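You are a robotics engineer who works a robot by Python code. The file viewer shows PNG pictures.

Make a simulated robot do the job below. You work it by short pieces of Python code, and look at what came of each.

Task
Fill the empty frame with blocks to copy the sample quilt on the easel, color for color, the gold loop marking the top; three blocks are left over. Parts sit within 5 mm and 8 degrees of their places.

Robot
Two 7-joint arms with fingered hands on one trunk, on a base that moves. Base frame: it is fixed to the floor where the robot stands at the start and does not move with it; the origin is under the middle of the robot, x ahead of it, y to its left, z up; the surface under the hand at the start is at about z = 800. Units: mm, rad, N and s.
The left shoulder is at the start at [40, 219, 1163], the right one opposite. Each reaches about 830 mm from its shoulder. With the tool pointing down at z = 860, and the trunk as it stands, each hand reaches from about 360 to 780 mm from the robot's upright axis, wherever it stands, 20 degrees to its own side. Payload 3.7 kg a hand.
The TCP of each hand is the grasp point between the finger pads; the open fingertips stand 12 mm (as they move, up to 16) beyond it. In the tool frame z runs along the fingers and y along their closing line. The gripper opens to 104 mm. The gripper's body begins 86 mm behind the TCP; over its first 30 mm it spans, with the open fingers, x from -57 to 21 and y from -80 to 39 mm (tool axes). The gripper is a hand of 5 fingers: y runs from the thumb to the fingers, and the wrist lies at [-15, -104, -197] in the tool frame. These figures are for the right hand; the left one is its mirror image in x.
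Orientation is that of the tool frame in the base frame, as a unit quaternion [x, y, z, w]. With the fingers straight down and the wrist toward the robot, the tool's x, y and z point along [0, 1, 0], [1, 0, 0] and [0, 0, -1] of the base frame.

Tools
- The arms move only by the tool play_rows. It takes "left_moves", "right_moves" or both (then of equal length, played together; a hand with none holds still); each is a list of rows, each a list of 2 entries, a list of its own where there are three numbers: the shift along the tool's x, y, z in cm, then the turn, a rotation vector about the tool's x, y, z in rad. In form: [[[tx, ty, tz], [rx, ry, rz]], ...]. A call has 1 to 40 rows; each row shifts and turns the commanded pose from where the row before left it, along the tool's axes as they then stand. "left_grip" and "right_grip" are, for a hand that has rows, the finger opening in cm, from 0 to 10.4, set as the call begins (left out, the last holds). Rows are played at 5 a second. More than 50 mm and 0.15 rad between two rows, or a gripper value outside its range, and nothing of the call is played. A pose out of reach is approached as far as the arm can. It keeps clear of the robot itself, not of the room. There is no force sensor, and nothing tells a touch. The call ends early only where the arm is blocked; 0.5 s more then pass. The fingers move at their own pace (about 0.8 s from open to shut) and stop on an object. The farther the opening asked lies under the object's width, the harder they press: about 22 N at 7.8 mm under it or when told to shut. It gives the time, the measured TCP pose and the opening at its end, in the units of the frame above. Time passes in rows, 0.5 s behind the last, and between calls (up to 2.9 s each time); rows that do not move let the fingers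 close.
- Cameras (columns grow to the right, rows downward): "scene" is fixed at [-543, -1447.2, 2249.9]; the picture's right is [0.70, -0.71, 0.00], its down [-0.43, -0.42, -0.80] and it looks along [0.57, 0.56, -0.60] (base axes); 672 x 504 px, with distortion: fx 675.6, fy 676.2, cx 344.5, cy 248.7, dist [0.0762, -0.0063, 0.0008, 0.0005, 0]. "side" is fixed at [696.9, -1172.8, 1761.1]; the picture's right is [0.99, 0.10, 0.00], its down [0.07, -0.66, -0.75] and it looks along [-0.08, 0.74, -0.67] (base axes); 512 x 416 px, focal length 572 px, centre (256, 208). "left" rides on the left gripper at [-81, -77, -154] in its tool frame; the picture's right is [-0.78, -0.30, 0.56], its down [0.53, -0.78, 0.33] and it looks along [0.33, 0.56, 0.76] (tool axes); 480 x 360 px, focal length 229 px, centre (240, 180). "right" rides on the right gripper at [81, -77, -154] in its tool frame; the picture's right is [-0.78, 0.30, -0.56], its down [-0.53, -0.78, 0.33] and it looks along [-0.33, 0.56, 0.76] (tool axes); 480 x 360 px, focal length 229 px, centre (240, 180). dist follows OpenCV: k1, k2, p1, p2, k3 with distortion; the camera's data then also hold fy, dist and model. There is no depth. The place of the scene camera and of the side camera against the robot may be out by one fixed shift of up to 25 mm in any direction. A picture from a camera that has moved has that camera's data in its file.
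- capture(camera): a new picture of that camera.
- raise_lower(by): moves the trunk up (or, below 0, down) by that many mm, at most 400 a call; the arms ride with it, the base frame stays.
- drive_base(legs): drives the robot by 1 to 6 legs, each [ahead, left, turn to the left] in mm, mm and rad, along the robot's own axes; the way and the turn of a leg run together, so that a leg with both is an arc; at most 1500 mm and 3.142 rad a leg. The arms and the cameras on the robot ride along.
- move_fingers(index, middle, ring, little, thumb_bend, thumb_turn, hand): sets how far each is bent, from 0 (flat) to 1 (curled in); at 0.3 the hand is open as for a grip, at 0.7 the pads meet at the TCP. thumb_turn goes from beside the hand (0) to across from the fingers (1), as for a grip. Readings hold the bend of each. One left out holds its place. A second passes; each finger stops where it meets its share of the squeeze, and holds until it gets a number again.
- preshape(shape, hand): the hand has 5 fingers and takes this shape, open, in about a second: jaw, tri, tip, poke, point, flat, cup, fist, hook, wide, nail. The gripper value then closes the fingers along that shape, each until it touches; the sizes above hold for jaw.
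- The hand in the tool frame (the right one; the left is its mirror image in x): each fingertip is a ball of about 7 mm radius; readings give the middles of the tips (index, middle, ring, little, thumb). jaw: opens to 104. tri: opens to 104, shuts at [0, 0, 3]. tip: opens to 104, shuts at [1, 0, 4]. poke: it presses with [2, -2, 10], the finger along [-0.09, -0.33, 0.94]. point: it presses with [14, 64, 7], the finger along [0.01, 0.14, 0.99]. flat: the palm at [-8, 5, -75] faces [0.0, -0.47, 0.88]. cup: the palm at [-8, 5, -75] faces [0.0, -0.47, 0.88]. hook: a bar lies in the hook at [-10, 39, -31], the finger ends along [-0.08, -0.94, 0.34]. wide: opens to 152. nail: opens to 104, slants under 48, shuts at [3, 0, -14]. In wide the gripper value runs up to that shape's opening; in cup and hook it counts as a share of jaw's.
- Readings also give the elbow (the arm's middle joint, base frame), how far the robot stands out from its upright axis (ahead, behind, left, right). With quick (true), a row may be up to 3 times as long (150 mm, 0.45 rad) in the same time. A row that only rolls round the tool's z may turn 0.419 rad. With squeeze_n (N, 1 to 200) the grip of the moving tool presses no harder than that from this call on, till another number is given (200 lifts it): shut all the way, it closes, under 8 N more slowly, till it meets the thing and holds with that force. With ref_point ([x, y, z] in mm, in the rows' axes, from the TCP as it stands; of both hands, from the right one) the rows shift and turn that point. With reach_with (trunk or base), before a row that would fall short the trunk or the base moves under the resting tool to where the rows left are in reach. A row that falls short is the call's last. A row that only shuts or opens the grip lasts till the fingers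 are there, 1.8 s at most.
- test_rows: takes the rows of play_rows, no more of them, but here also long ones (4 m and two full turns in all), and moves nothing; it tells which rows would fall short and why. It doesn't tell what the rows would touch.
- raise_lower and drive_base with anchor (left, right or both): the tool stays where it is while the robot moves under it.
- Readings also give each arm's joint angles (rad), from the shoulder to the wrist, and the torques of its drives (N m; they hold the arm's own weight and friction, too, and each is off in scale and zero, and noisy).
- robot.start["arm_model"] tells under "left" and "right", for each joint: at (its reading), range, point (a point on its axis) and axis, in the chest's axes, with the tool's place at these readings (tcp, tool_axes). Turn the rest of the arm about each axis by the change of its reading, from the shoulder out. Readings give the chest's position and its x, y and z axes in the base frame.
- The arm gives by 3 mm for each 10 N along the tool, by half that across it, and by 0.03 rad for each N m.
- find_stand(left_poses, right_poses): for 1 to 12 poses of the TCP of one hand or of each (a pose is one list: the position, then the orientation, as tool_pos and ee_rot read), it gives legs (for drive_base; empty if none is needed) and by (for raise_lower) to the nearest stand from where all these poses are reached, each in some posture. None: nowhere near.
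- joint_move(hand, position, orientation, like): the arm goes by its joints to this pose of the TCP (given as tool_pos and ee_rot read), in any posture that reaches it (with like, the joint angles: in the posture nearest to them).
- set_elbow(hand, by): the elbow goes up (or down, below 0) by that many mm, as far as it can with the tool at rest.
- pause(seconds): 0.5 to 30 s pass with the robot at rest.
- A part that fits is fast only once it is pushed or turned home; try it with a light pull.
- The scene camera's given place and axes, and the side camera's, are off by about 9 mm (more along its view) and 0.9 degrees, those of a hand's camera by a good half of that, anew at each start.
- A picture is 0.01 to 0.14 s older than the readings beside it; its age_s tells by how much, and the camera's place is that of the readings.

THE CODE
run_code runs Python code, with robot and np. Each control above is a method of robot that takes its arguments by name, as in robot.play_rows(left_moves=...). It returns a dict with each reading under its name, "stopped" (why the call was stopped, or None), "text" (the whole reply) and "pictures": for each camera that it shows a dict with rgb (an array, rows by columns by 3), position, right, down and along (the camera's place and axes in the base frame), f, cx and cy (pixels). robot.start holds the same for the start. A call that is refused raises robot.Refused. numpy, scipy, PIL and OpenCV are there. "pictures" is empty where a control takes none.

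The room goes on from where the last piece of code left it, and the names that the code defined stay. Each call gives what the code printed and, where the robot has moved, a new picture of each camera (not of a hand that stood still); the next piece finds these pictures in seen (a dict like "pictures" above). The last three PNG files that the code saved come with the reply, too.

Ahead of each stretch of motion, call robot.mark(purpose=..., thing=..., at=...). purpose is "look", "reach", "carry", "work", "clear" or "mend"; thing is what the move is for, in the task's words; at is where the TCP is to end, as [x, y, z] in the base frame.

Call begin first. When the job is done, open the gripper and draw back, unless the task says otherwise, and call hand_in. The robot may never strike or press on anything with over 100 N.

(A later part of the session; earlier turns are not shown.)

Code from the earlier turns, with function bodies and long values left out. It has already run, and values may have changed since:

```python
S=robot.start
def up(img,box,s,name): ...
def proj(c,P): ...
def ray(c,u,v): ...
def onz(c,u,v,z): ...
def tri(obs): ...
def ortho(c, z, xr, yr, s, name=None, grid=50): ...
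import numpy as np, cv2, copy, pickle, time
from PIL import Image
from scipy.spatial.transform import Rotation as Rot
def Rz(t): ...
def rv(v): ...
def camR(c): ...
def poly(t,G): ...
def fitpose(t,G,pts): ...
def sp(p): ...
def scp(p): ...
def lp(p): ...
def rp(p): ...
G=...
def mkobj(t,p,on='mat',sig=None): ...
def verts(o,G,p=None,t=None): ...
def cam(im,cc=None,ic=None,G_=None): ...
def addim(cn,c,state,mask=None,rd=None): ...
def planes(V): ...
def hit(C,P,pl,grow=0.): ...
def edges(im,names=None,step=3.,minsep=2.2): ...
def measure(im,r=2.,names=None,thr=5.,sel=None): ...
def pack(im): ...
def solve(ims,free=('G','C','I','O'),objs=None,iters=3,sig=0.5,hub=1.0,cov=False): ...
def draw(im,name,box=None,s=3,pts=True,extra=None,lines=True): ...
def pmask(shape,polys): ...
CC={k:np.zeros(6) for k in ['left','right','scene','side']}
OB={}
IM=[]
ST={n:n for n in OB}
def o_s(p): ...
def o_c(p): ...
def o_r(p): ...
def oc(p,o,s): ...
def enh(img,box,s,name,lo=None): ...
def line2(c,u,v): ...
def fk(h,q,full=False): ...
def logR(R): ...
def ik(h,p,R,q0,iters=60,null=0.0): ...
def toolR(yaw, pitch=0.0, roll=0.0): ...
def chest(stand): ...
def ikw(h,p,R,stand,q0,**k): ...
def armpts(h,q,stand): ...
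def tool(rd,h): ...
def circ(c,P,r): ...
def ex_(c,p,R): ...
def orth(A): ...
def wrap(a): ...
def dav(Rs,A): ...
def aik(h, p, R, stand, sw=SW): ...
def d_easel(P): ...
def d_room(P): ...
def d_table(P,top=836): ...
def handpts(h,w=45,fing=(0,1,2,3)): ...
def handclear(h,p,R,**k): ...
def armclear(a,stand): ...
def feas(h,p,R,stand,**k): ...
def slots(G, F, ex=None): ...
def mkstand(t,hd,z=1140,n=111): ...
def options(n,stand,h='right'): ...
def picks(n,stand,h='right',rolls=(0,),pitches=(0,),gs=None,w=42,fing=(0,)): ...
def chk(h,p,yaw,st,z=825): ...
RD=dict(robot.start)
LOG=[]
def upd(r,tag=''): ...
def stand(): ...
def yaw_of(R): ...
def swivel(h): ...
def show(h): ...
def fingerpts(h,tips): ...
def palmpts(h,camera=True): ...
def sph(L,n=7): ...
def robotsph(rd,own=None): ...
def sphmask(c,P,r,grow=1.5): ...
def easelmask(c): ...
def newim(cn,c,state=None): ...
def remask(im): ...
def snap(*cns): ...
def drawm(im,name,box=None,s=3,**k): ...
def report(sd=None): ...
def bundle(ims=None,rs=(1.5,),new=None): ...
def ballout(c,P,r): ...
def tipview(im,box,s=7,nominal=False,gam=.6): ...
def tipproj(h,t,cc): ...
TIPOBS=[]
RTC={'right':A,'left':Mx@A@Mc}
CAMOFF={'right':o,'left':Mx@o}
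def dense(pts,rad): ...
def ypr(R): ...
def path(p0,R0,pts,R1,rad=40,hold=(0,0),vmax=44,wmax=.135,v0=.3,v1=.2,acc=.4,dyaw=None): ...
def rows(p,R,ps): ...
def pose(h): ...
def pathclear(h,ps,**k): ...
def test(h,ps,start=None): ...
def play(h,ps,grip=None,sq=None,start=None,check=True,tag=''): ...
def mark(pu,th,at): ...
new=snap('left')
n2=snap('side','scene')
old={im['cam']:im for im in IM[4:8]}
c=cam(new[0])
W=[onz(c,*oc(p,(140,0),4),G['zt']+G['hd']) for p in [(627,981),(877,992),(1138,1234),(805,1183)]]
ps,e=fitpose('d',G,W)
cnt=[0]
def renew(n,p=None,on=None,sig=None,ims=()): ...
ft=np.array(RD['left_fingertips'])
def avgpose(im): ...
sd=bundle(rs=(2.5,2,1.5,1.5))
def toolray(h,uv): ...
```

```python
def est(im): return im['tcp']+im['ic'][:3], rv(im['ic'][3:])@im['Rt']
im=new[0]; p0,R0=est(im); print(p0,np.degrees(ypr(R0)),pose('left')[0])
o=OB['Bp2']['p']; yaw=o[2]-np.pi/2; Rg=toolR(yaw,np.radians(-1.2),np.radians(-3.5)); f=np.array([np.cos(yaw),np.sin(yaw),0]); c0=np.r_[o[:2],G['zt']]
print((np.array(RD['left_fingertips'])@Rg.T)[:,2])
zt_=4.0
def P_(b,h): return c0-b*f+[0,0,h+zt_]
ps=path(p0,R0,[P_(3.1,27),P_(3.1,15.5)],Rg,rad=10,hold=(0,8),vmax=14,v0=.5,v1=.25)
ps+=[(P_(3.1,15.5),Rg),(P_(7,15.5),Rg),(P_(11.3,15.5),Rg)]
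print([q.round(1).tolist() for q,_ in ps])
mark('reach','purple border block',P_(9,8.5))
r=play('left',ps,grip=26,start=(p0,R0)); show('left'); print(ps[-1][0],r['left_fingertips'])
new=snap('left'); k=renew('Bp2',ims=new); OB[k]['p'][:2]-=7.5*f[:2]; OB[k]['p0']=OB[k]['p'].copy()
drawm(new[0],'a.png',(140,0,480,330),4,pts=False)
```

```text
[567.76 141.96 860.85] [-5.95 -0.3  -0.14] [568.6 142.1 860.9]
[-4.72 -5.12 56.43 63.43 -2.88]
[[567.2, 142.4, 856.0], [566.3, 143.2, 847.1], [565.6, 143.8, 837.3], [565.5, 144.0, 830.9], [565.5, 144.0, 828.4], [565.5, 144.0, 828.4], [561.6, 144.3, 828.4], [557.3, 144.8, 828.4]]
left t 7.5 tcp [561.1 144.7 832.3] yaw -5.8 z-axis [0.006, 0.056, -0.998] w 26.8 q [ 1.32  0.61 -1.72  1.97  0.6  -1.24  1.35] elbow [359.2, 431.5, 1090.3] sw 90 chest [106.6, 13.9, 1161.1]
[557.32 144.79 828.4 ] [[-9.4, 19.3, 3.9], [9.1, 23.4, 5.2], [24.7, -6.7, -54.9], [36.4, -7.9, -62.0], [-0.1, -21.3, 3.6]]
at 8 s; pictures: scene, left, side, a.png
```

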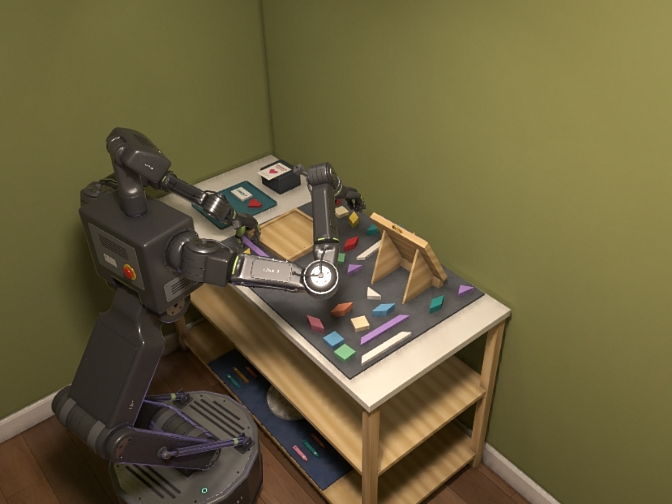

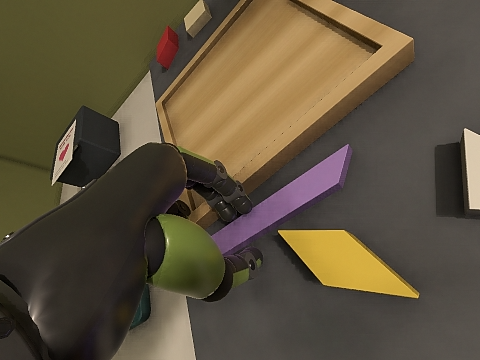

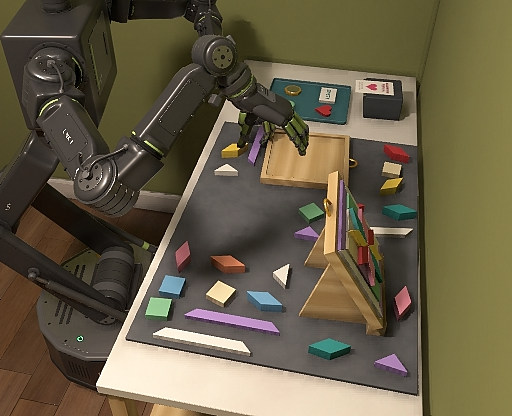

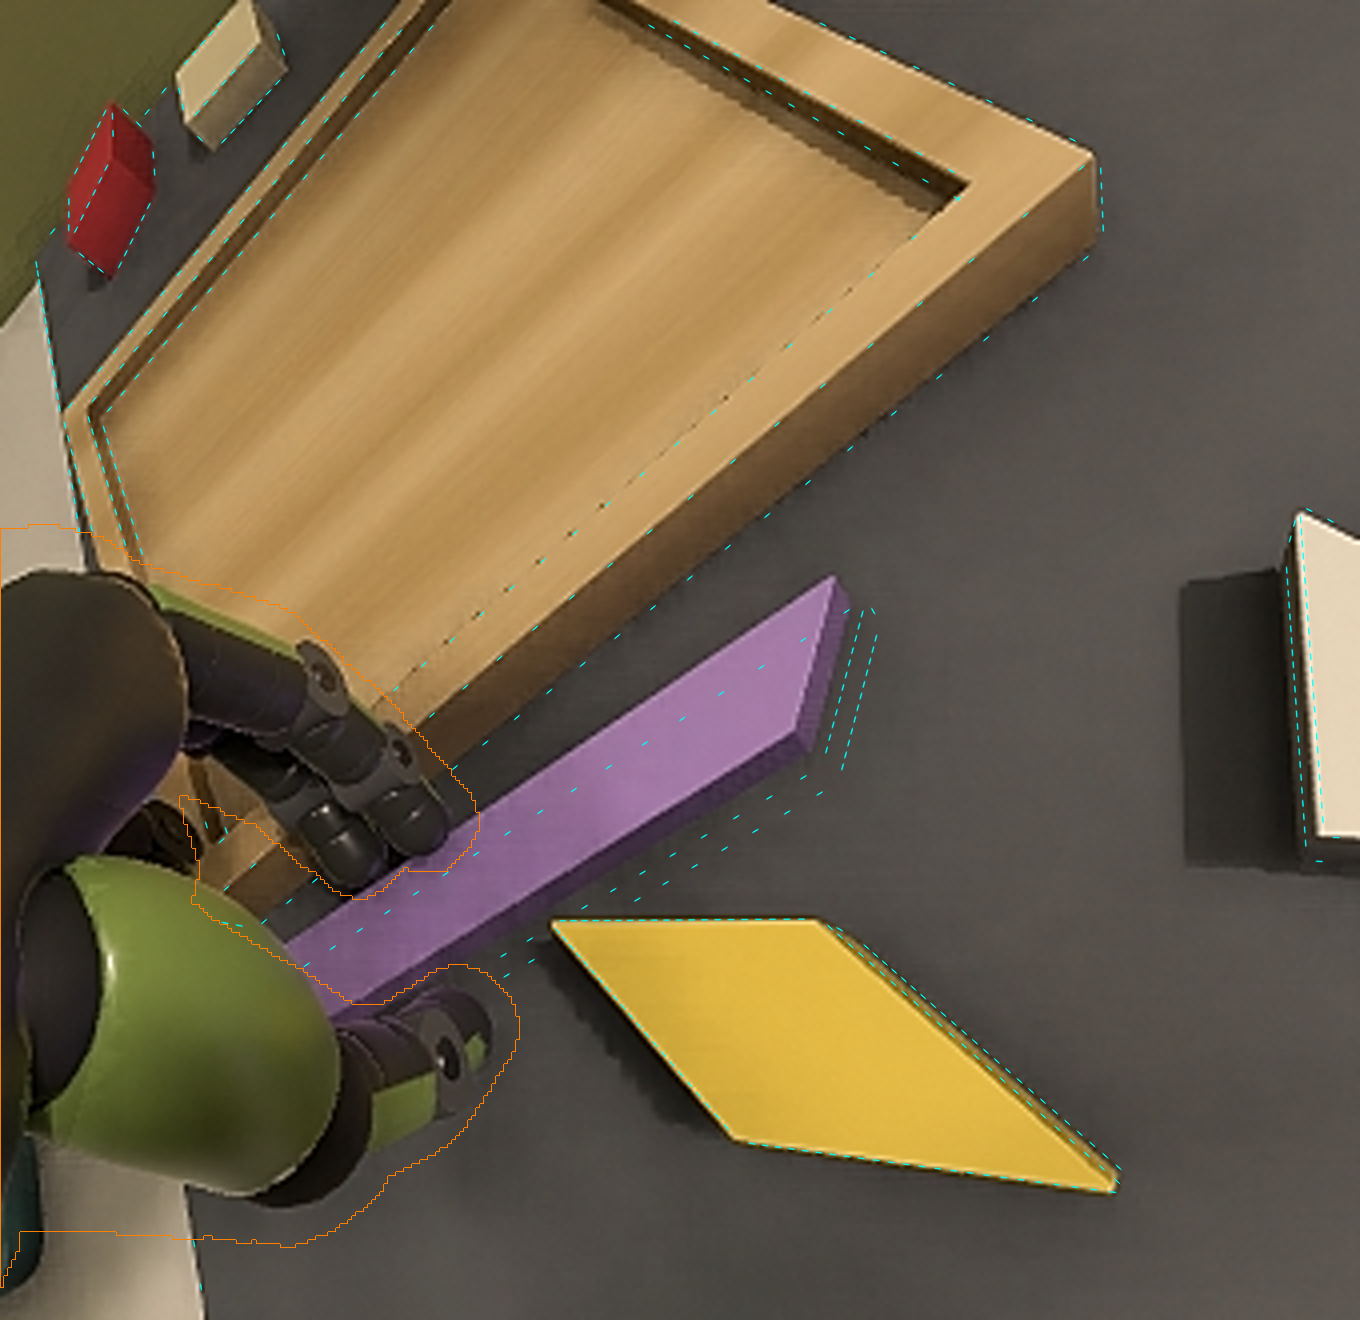

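```python
im=new[0]; im['state']['Bp2']='Bp2'; ST['Bp2']='Bp2'
sd=bundle(rs=(3,2,1.5,1.5),new=new); report(sd)
print([(i['cam'],np.round(i['rms'],2).tolist(),(i['ic']*[1,1,1,1e3,1e3,1e3]).round(1).tolist()) for i in IM if i['cam'] in RTC])
p1,R1=est(im); print(p1,np.degrees(ypr(R1)),im['tcp'],pose('left')[0])
o=OB['Bp2']['p']; c0=np.r_[o[:2],G['zt']]; T=p1+np.array(RD['left_fingertips'])@R1.T; print(c0); print(np.c_[(T-c0)@f,T[:,2]-G['zt']])
print([ (l[1].get('left_joint torques')) for l in LOG])
Image.fromarray(tipview(im,(160,150,290,300),8)).save('b.png')
drawm(im,'a.png',(140,0,480,330),4,pts=False)
```

```text
{'zt': (808.98, 1.37), 'ad': (45.2, 0.1), 'as': (45.74, 0.12), 'at': (45.06, 0.16), 'L': (199.99, 0.45), 'W': (21.55, 0.07), 'Fo': (227.22, 0.45), 'Fi': (202.91, 0.41), 'Mx': (569.14, 1.15), 'My': (800.43, 1.59), 'hd': (23.22, 0.1), 'hs': (15.01, 0.1), 'ht': (15.74, 0.15), 'hb': (11.2, 0.09), 'hF': (21.52, 0.1), 'hf': (14.9, 0.14)}
{'left': [-2.5, -4.6, 6.7, 2.4, 3.6, 4.2], 'right': [0.9, 5.0, 4.1, -5.5, -2.4, 2.7], 'scene': [-3.4, 4.4, -13.6, 0.2, -7.8, 6.6], 'side': [-7.5, 8.2, -5.9, 0.6, 6.5, -10.0]}
[('left', [0.12, 521.0], [0.9, -0.1, -0.2, -0.3, -2.4, -0.0]), ('right', [0.36, 390.0], [0.7, -0.2, -0.3, 0.2, -1.1, -0.7]), ('left', [0.14, 398.0], [0.2, 0.5, 0.1, 0.6, 1.0, 0.1]), ('right', [0.33, 439.0], [-0.8, 0.3, 0.4, -0.3, 1.1, 0.7]), ('left', [0.19, 510.0], [-0.8, -0.0, 0.0, -0.1, 1.4, -0.5]), ('left', [0.19, 500.0], [-0.3, -0.4, 0.0, -0.2, 0.3, 0.3])]
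[560.84 144.34 832.34] [-5.99 -0.07 -3.39] [561.1 144.7 832.3] [561.1 144.7 832.3]
[568.59 143.69 808.98]
[[ 11.5   18.89]
 [ 15.64  18.68]
 [-14.35  79.63]
 [-15.52  87.41]
 [-29.08  19.79]]
[[12.94, -0.16, 9.57, -1.07, -0.93, 0.61, 0.27], [12.87, -0.45, 9.31, -1.8, -0.84, 0.73, 0.15], [11.95, 0.83, 9.51, 1.61, -0.85, 0.36, 0.19], [8.13, 0.8, 6.23, 0.97, -0.02, 0.12, 0.21]]
at 8 s; pictures: b.png, a.png
```

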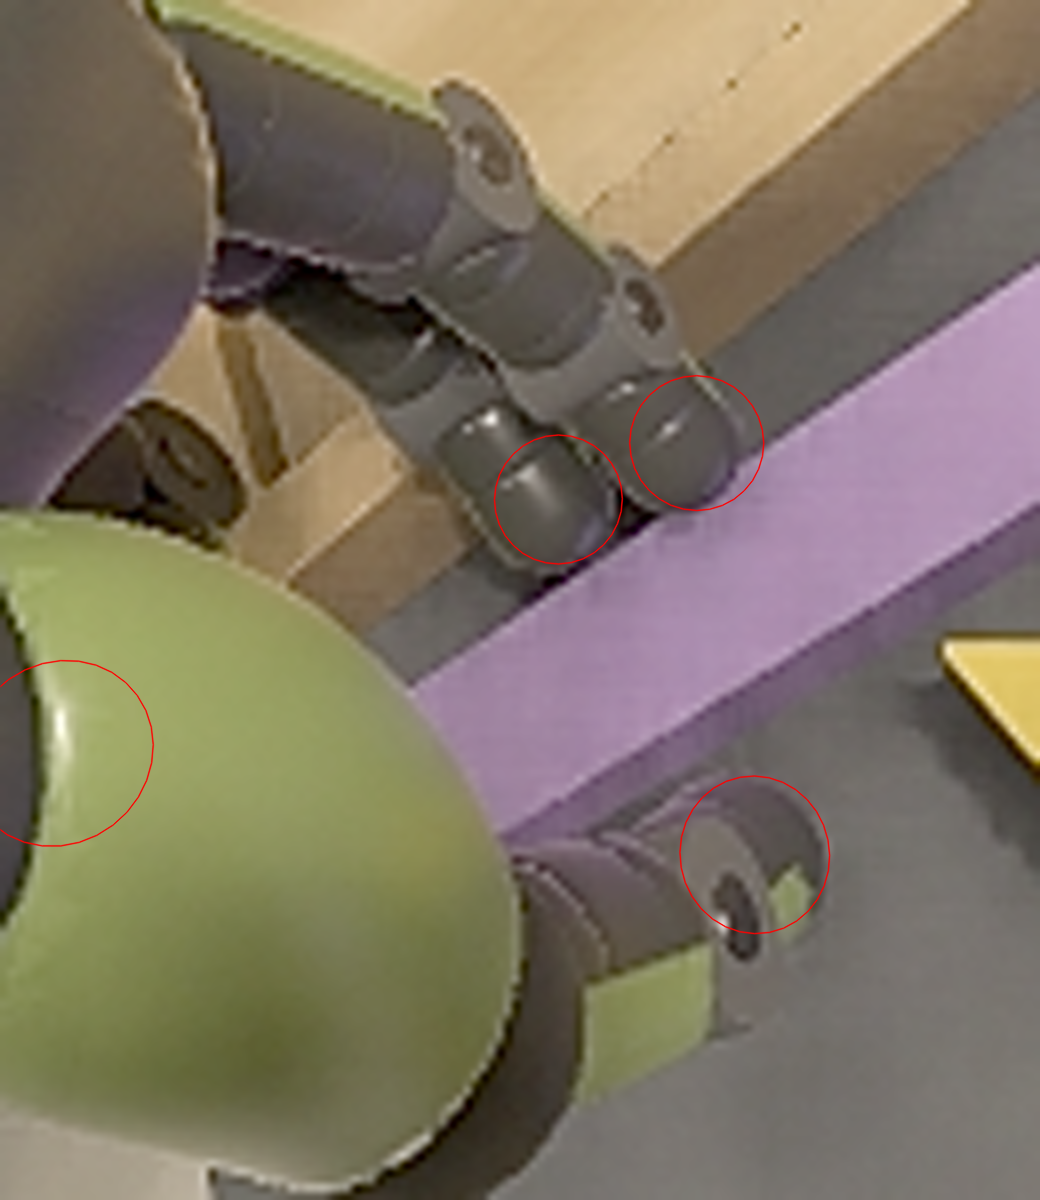

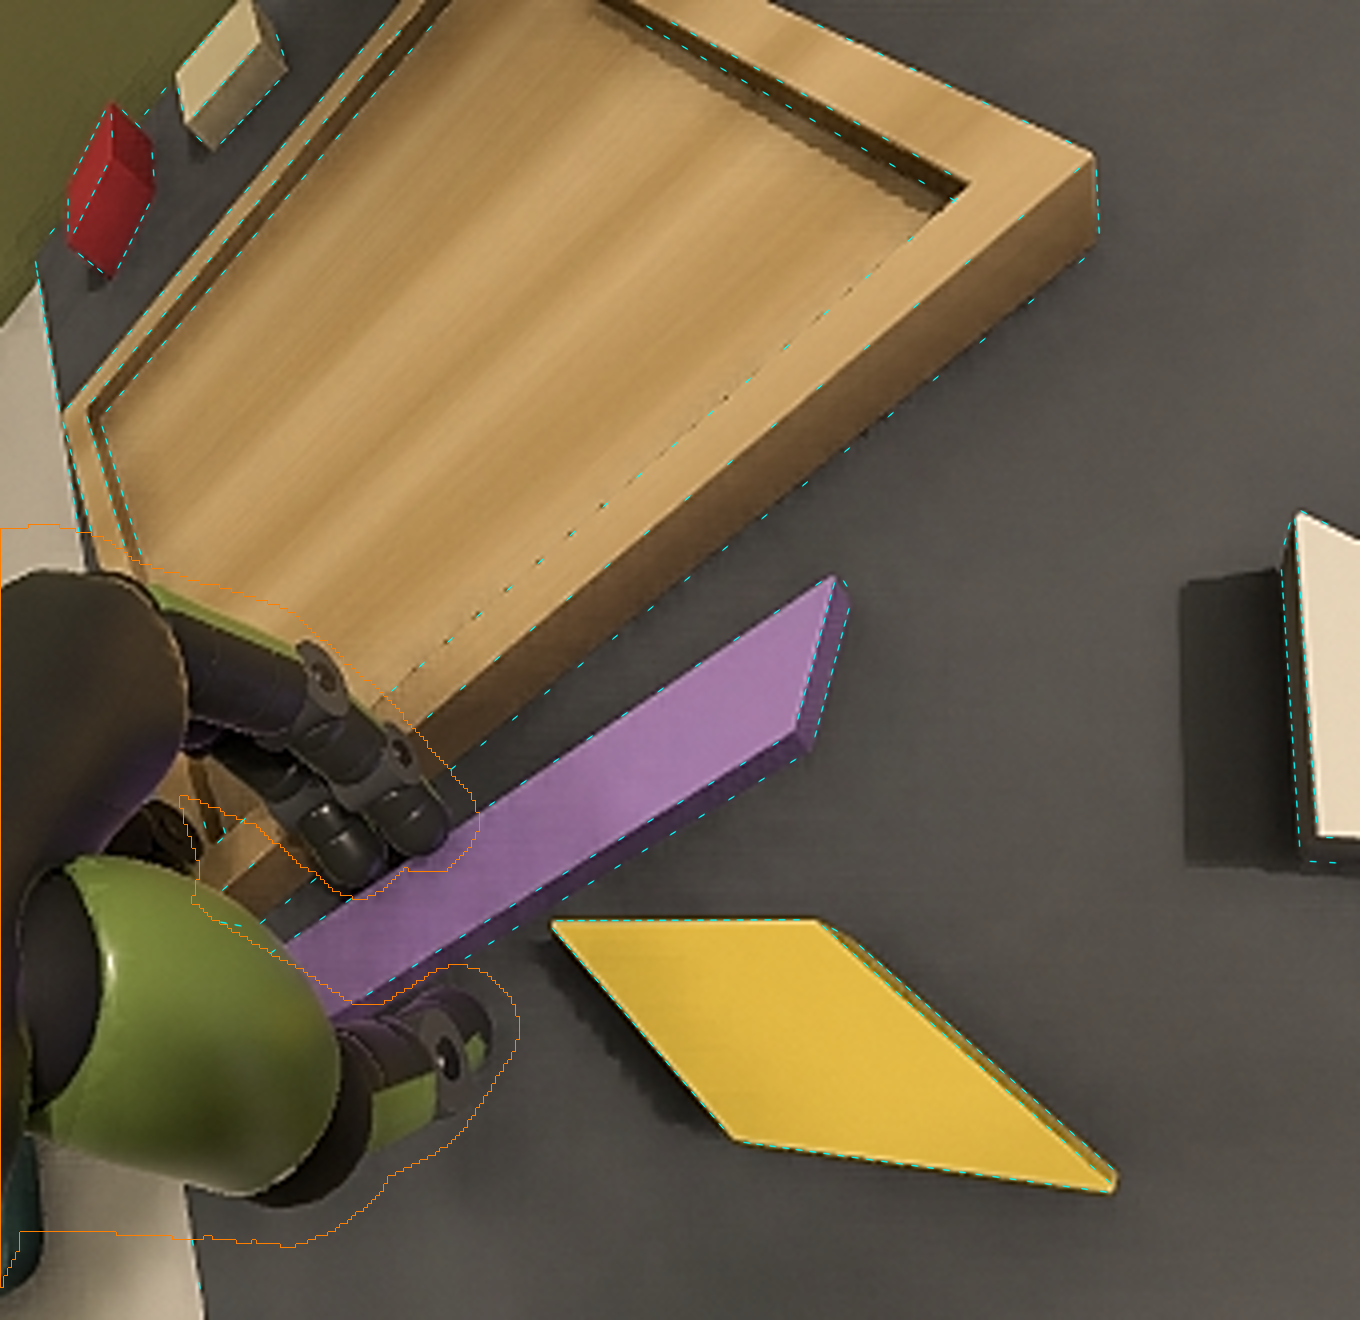

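```python
def force(h,tau0,pt=None):
    q=RD[h+'_joint angles']; T,Rt,P,A=fk(h,q,True); c,Rc=chest(stand()); T=T+Rt@(pt if pt is not None else np.zeros(3))
    J=np.cross(A,T-P)@Rc.T/1000; d=np.array(RD[h+'_joint torques'])-tau0; w=np.array([1,1,1,1,3,3,3.])
    F=np.linalg.lstsq(J*w[:,None],-d*w,rcond=None)[0]; return F,(J@F+d)
print(force('left',np.array(LOG[2][1]['left_joint torques']),np.array([0,22,10])))
print(RD['left_bend'],LOG[2][1]['left_bend'])
```

```text
(array([-0.64,  0.25,  8.82]), array([-0.05, -0.27, -0.17,  0.16, -0.07, -0.07,  0.08]))
[0.6, 0.58, 0.95, 0.96, 0.6, 1.0] [0.57, 0.58, 0.95, 0.96, 0.58, 1.0]
at 8 s; pictures: none, as the robot has not moved
```

```python
cur=(P_(11.3,15.5),Rg)
ps=[(P_(12.8,17.0),Rg),(P_(15.5,17.5),Rg),(P_(18,17.5),Rg),(P_(19.3,17.5),Rg)]
mark('work','purple border block',P_(17,19))
r=play('left',ps,start=cur); show('left'); print(ps[-1][0],r['left_fingertips']); cur=ps[-1]
print(force('left',np.array(LOG[2][1]['left_joint torques']),np.array([0,22,10])))
new=snap('left'); k=renew('Bp2',ims=new)
drawm(new[0],'a.png',(140,0,480,330),4,pts=False)
```

```text
left t 8.6 tcp [551.9 145.  830.9] yaw -6.1 z-axis [-0.007, 0.056, -0.998] w 26.3 q [ 1.31  0.62 -1.72  2.    0.6  -1.26  1.36] elbow [358.1, 432.2, 1090.7] sw 90 chest [107.7, 12.5, 1160.7]
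[549.39 145.65 830.48] [[-8.1, 20.3, 3.7], [9.0, 20.6, 3.7], [24.7, -6.7, -54.9], [36.4, -7.9, -62.0], [-0.1, -21.3, 3.6]]
(array([1.39, 0.09, 4.2 ]), array([-0.23, -0.49, -0.36,  0.48, -0.2 , -0.14,  0.03]))
at 9 s; pictures: scene, left, side, a.png
```

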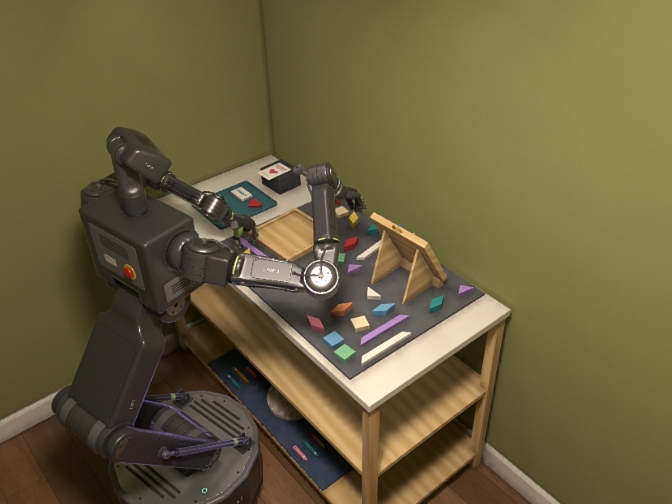

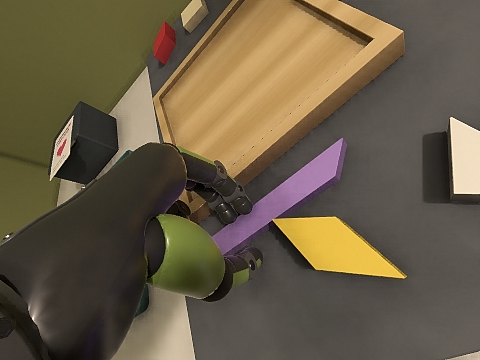

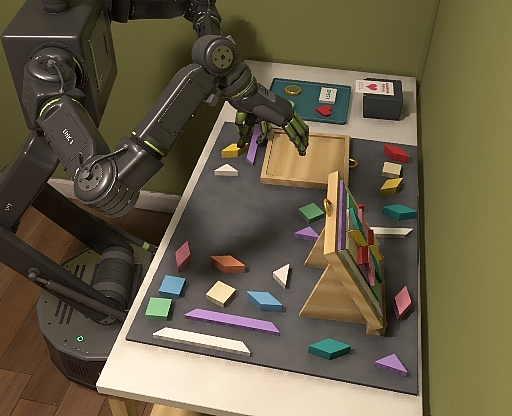

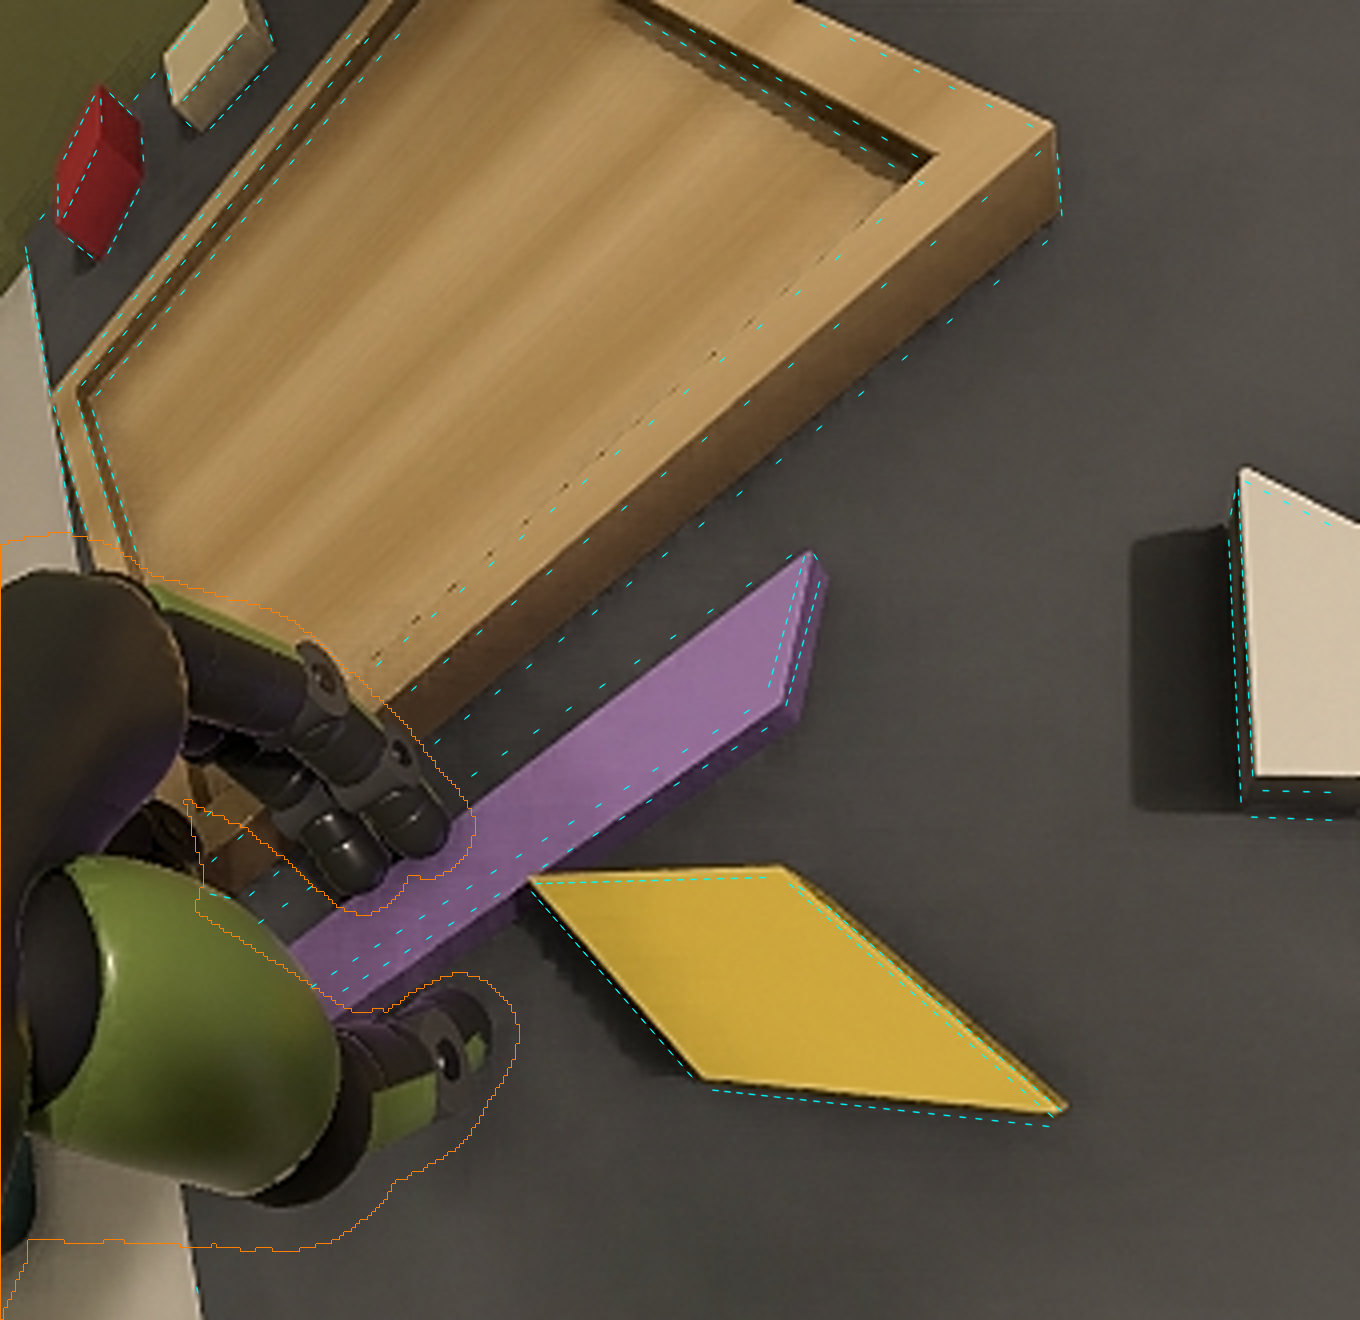

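```python
lib=r'''
def gradim(im,s=0.8):
    key='g%.1f'%s
    if key not in im:
        f=cv2.GaussianBlur(im['f'],(0,0),s); im[key]=(cv2.Sobel(f,cv2.CV_32F,1,0,ksize=3)/8,cv2.Sobel(f,cv2.CV_32F,0,1,ksize=3)/8)
    return im[key]
def escore(im,E,V,c):
    gx,gy=gradim(im); P=np.concatenate([V[e['a']]+e['ts'][:,None]*(V[e['b']]-V[e['a']]) for e in E]); tg=np.concatenate([e['tg'] for e in E])
    uv=proj(c,P).astype(np.float32)[None]; a=cv2.remap(gx,uv[...,0],uv[...,1],cv2.INTER_LINEAR)[0]; b=cv2.remap(gy,uv[...,0],uv[...,1],cv2.INTER_LINEAR)[0]
    return np.sqrt(np.minimum(np.linalg.norm(-tg[:,1:2]*a+tg[:,0:1]*b,axis=1),30)).sum()
def search(n,ims,d=6,th=5,dz=0,step=1.,ts=None):
    k=ims[0]['state'][n]; o=OB[k]; Es=[(im,edges(im,[n]),cam(im)) for im in ims]; Es=[e for e in Es if e[1]]; best=(-1,None)
    ts=ts or (0.6 if o['t']=='b' else 2.)
    for a in np.arange(-th,th+1e-6,ts):
        p=o['p']+[0,0,np.radians(a),0,0,0]; V=verts(o,G,p)
        for x in np.arange(-d,d+1e-6,step):
            for y in np.arange(-d,d+1e-6,step):
                s=sum(escore(im,E,V+[x,y,0],c) for im,E,c in Es)
                if s>best[0]: best=(s,p+[x,y,0,0,0,0])
    o['p']=best[1]; o['p0'][:3]=o['p'][:3]; return best[0]
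def locate(ims,skip=(),rs=(4,2.5,1.5)):
    # pose of the hand cameras from the things that stand still
    for r in rs:
        for im in ims:
            if im['cam'] in RTC: measure(im,r,[n for n in im['state'] if n not in skip]); solve([im],free=('I',),iters=2,sig=.35*max(1,r/1.5),hub=1.5)
def refine(ims,names,rs=(2.5,1.5,1.5)):
    ks=[ims[0]['state'][n] for n in names]
    for r in rs:
        for im in ims: measure(im,r)
        sd=solve(ims,free=('I','O'),objs=ks,iters=2,sig=.35,hub=1.5,cov=True)
    return sd
def pp(n,sd=None):
    k=ST.get(n,n); p=OB[k]['p']; s='%s xy %.2f %.2f th %.2f z %.2f tilt %.2f %.2f'%(n,p[0],p[1],np.degrees(wrap(p[2])),p[3],*np.degrees(p[4:]))
    if sd is not None and ('O',k) in sd: s+='  sd '+str((sd[('O',k)]*[1,1,57.3,1,57.3,57.3]).round(2).tolist())
    print(s)
def iminfo(ims): print([(i['cam'],np.round(i.get('rms',0),2).tolist(),(i['ic']*[1,1,1,1e3,1e3,1e3]).round(1).tolist()) for i in ims])
'''
open('lib7.py','w').write(lib); exec(lib)
im=new[0]; renew('Dy1',ims=new)
locate(new,skip=('Bp2','Dy1')); iminfo(new)
OB[ST['Bp2']]['p'][:2]-=7*f[:2]; t=time.time(); search('Bp2',new); print(time.time()-t)
sd=refine(new,['Bp2','Dy1']); iminfo(new); pp('Bp2',sd); pp('Dy1',sd); print(OB['Bp2']['p'])
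p1,R1=est(im); print(p1,np.degrees(ypr(R1))); T=p1+np.array(RD['left_fingertips'])@R1.T; o=OB[ST['Bp2']]['p']; c1=np.r_[o[:2],G['zt']]; f1=Rz(o[2]-np.pi/2)[:,0]; print(np.c_[(T-c1)@f1,T[:,2]-G['zt']])
drawm(im,'a.png',(140,0,480,330),4,pts=False)
```

```text
[('left', [0.24, 316.0], [-1.0, 1.1, -1.1, 0.8, -0.4, -1.1])]
0.5651419162750244
[('left', [0.21, 441.0], [-1.1, 1.1, -1.0, 0.9, -0.2, -1.2])]
Bp2 xy 559.86 144.13 th 87.51 z -0.00 tilt 0.00 0.00  sd [0.11, 0.15, 0.1, 0.0, 0.0, 0.0]
Dy1 xy 509.69 96.26 th -146.10 z -0.00 tilt -0.00 -0.00  sd [0.09, 0.13, 0.09, 0.0, 0.0, 0.0]
[568.59 143.69   1.47  -0.     0.     0.  ]
[550.85 146.11 829.89] [-5.96 -0.67 -3.26]
[[ 10.65  16.52]
 [ 11.98  17.49]
 [-13.84  77.2 ]
 [-14.27  84.97]
 [-30.39  17.56]]
at 9 s; pictures: a.png
```

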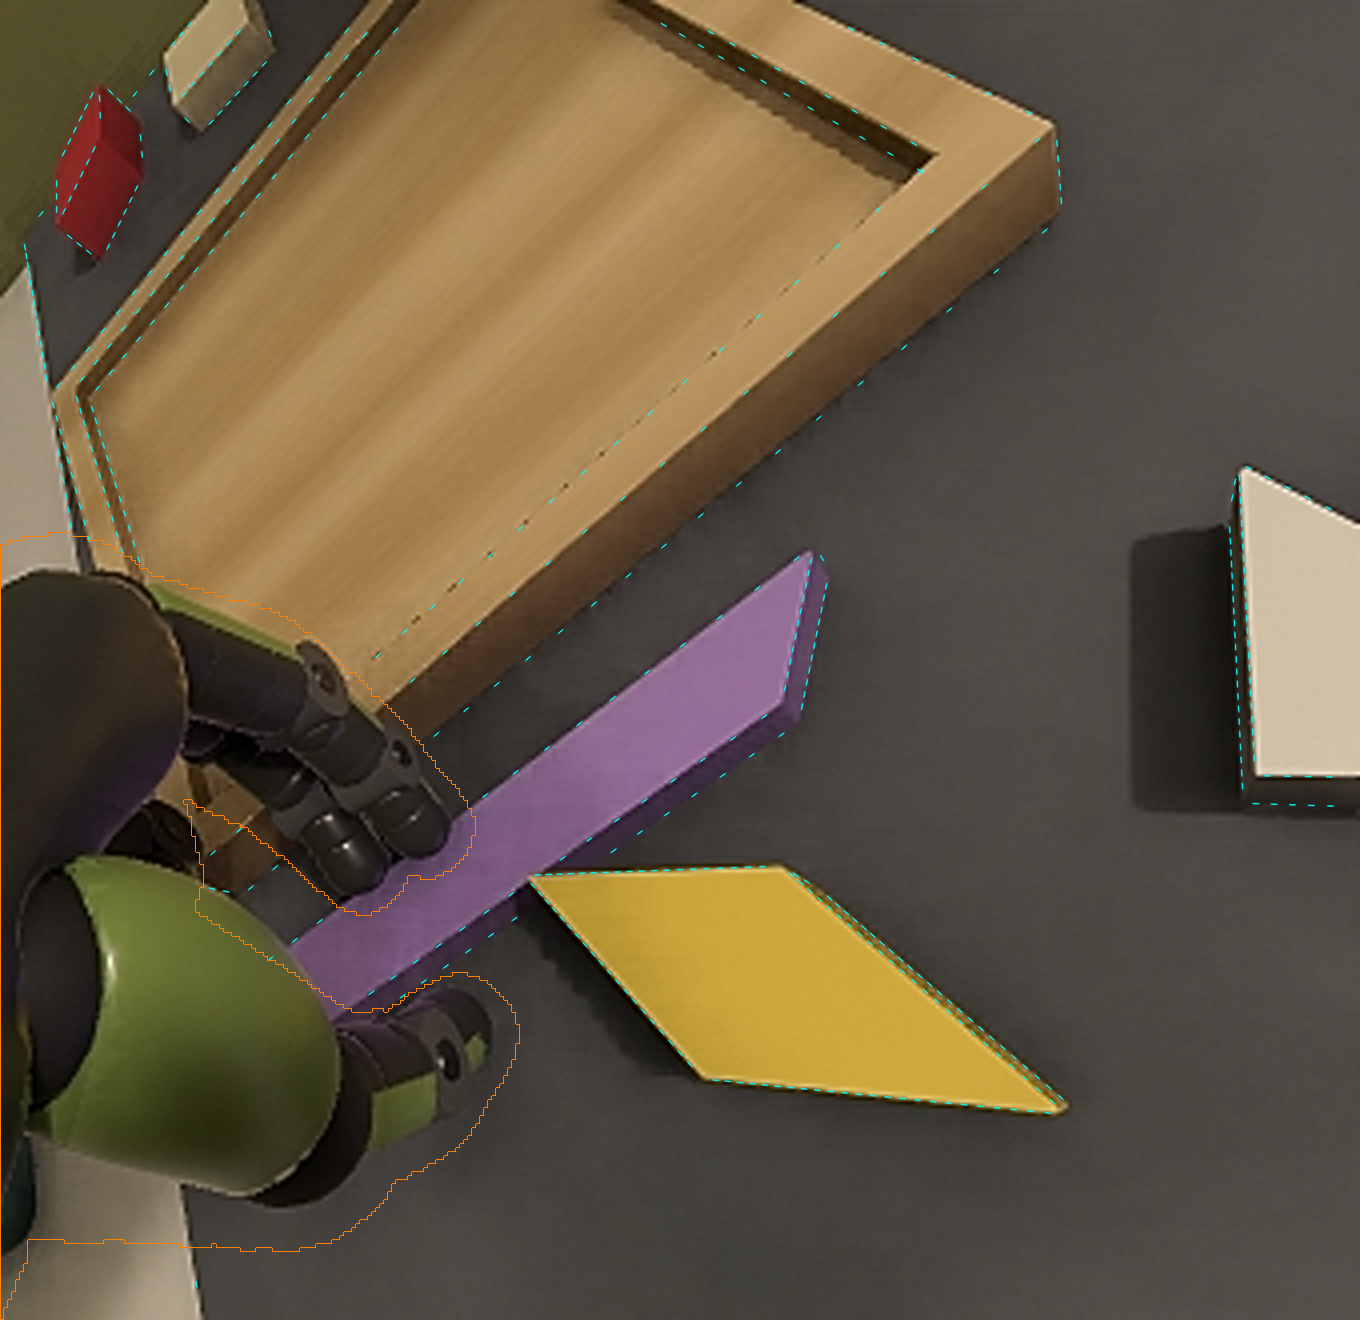

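```python
yaw=o[2]-np.pi/2; Rg2=toolR(yaw,np.radians(-.6),np.radians(-3.))
c1=c1-1.5*f1
def P2(b,h): return c1-b*f1+[0,0,h+4.0]
ps=[(cur[0]-1.5*f,Rg),(cur[0]-1.5*f+[0,0,3],Rg),(P2(6,23),toolR(yaw-.02,-.015,-.055)),(P2(1.5,23),Rg2),(P2(0.8,19),Rg2),(P2(1,14),Rg2),(P2(1.3,10.5),Rg2),(P2(1.3,9),Rg2)]
mark('reach','purple border block',P2(1.3,9))
r=play('left',ps,start=cur); show('left'); print(ps[-1][0],r['left_fingertips']); cur=ps[-1]
print(force('left',np.array(LOG[2][1]['left_joint torques']),np.array([0,22,10])))
new=snap('left'); im=new[0]; renew('Bp2',ims=new); locate(new,skip=('Bp2',)); search('Bp2',new,3,3); sd=refine(new,['Bp2']); iminfo(new); pp('Bp2',sd)
p1,R1=est(im); print(p1,np.degrees(ypr(R1))); T=p1+np.array(RD['left_fingertips'])@R1.T; o=OB[ST['Bp2']]['p']; c2=np.r_[o[:2],G['zt']]; f2=Rz(o[2]-np.pi/2)[:,0]; print(np.c_[(T-c2)@f2,T[:,2]-G['zt']])
drawm(im,'a.png',(140,0,480,330),4,pts=False)
```

```text
left t 10.7 tcp [557.8 141.1 822.9] yaw -2.4 z-axis [0.001, 0.048, -0.999] w 25.9 q [ 1.28  0.59 -1.71  1.97  0.57 -1.28  1.41] elbow [362.3, 423.1, 1084.4] sw 90 chest [107.0, 13.4, 1160.2]
[557.07 144.25 821.98] [[-8.9, 19.8, 4.3], [8.7, 16.8, 2.3], [24.7, -6.7, -54.9], [36.4, -7.9, -62.0], [-0.1, -21.3, 3.6]]
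(array([-5.4 ,  0.22,  7.  ]), array([-0.24, -0.41, -0.08,  0.21, -0.11, -0.12,  0.07]))
[('left', [0.19, 462.0], [-0.1, -0.1, 0.2, 0.5, 0.5, 0.9])]
Bp2 xy 556.92 144.45 th 88.91 z -0.00 tilt 0.00 0.00  sd [0.14, 0.13, 0.13, 0.0, 0.0, 0.0]
[557.68 140.97 823.09] [-2.45 -0.17 -2.82]
[[ 20.41   9.32]
 [ 17.83  12.19]
 [ -5.18  70.18]
 [ -6.09  77.85]
 [-20.47  10.57]]
at 11 s; pictures: scene, left, side, a.png
```

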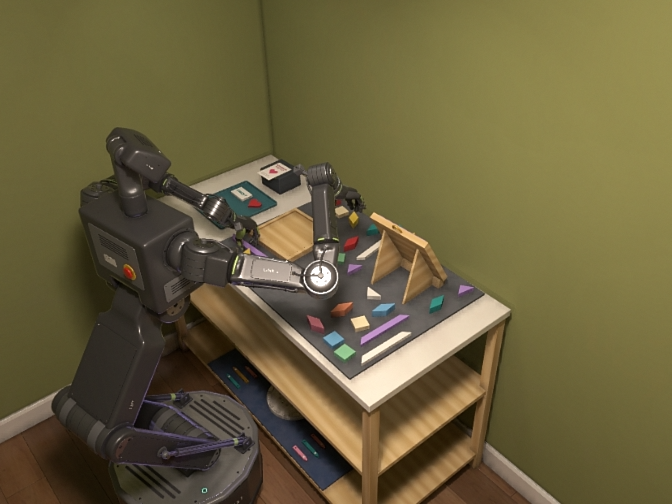

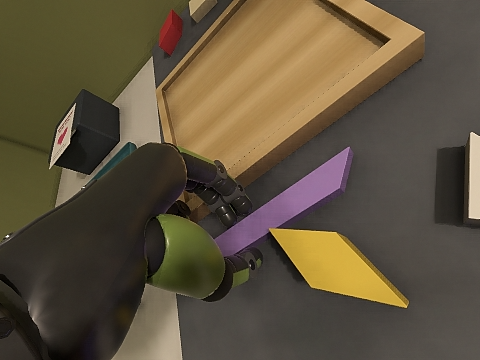

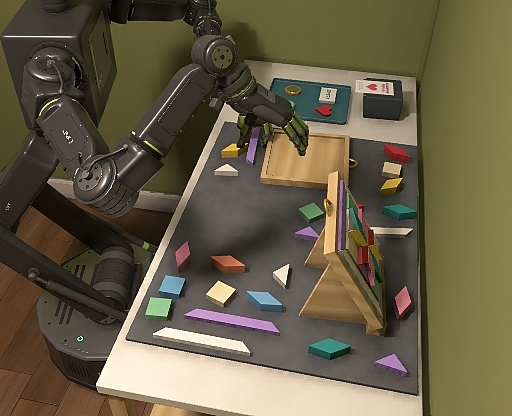

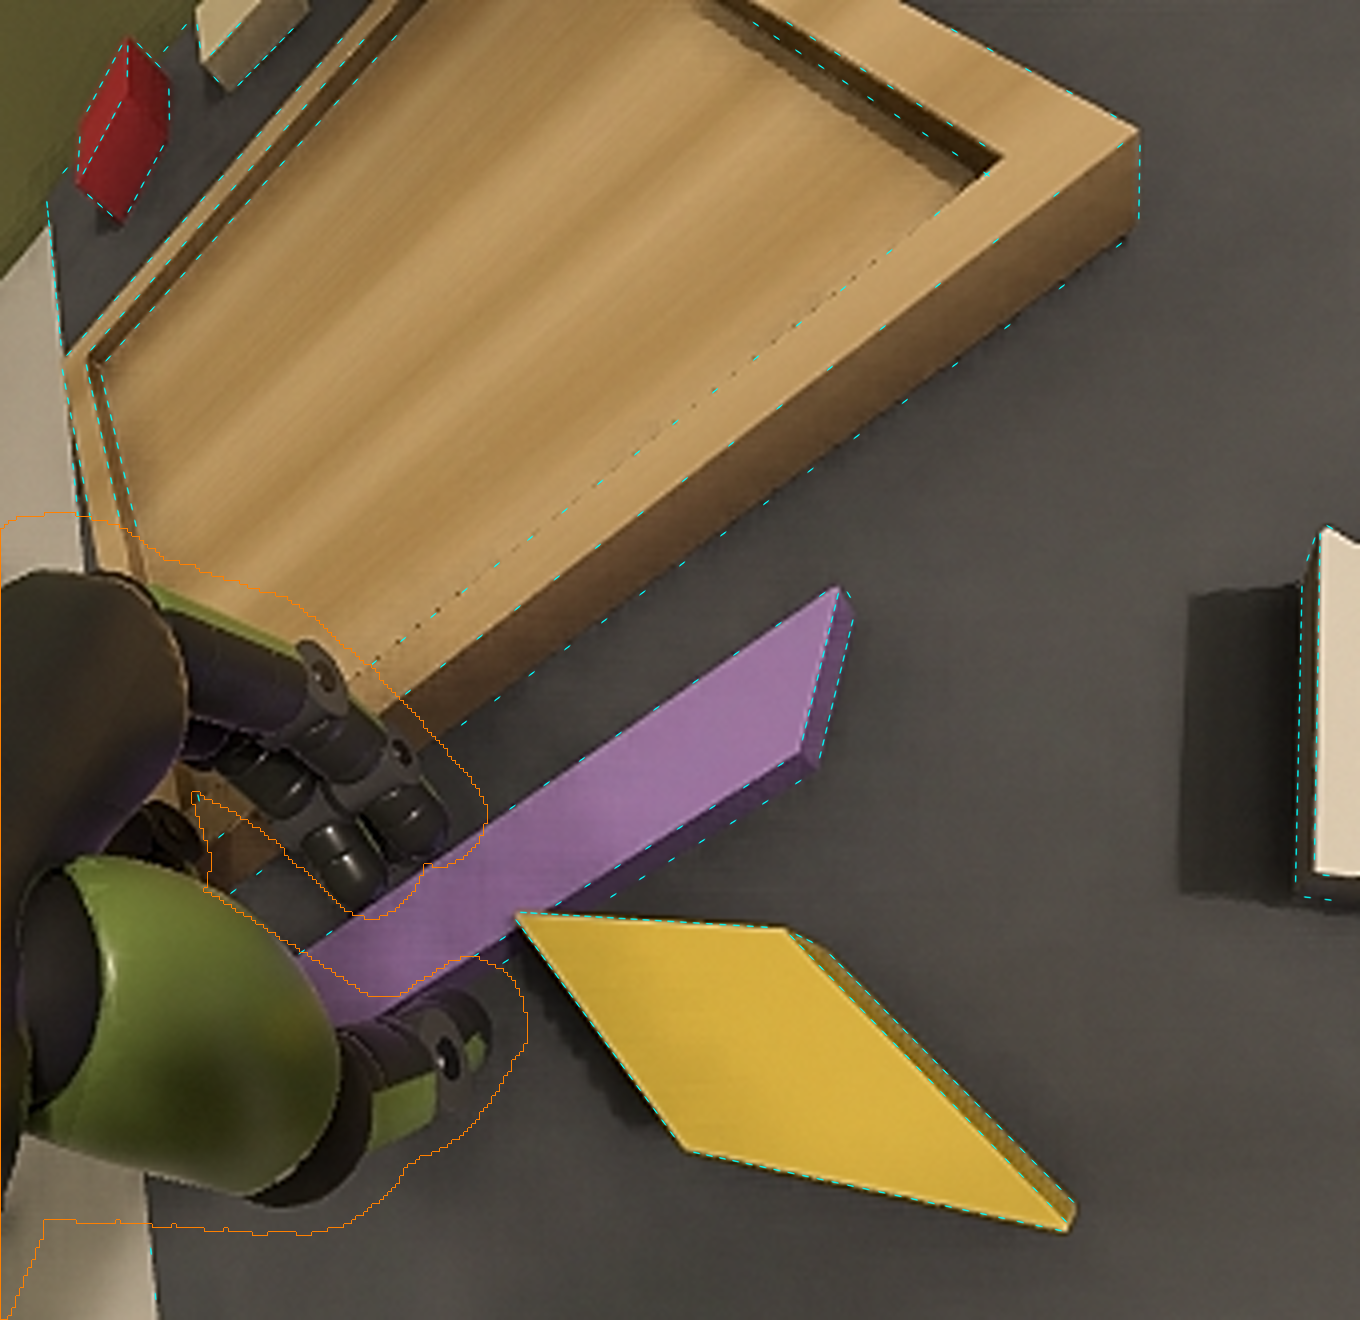

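```python
Rg3=toolR(np.radians(-1.5),np.radians(-.6),np.radians(-3.))
ps=[(cur[0]+[-2,0,0],Rg3),(cur[0]+[-3.6,0,0],Rg3)]
r=play('left',ps,start=cur); show('left'); cur=ps[-1]; print(cur[0],r['left_fingertips'])
print(force('left',np.array(LOG[2][1]['left_joint torques']),np.array([0,22,10])))
new=snap('left'); im=new[0]; renew('Bp2',ims=new); renew('Dy1',ims=new); locate(new,skip=('Bp2','Dy1')); search('Bp2',new,4,4); search('Dy1',new,3,4); sd=refine(new,['Bp2','Dy1']); iminfo(new); pp('Bp2',sd); pp('Dy1')
def tiprel(im,n,g):
    h=im['cam']; p1,R1=est(im); T=p1+np.array(im['rd'][h+'_fingertips'])@R1.T; V=verts(OB[im['state'][n]],G); o=OB[im['state'][n]]['p']; c2=np.r_[o[:2],V[len(V)//2:,2].mean()]; A=Rz(o[2]+np.radians(g))
    print('est',p1,np.degrees(ypr(R1)),'tips (along pinch, left, up)',((T-c2)@A)[[0,1,4]].round(1).tolist())
tiprel(im,'Bp2',-90)
```

```text
left t 11.6 tcp [554.8 143.7 823.5] yaw -1.5 z-axis [0.002, 0.049, -0.999] w 26.7 q [ 1.28  0.59 -1.71  1.98  0.56 -1.3   1.43] elbow [360.1, 426.4, 1081.2] sw 90 chest [107.3, 13.5, 1160.2]
[553.47 144.25 821.98] [[-8.9, 19.8, 4.3], [8.1, 19.9, 4.1], [24.7, -6.7, -54.9], [36.4, -7.9, -62.0], [-0.1, -21.3, 3.6]]
(array([-3.87, -0.41,  4.61]), array([-0.16, -0.3 , -0.21,  0.24, -0.11, -0.09,  0.06]))
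[('left', [0.18, 469.0], [-0.9, 0.1, 0.5, -0.6, 0.5, 0.3])]
Bp2 xy 556.92 144.51 th 88.85 z -0.00 tilt 0.00 0.00  sd [0.11, 0.14, 0.1, 0.0, 0.0, 0.0]
Dy1 xy 509.69 96.38 th -146.18 z -0.00 tilt -0.00 -0.00
est [553.86 143.82 824.  ] [-1.57 -0.01 -2.85] tips (along pinch, left, up) [[16.7, -9.6, 10.3], [16.9, 7.4, 11.3], [-24.4, -0.5, 11.4]]
at 12 s; pictures: scene, left, side
```

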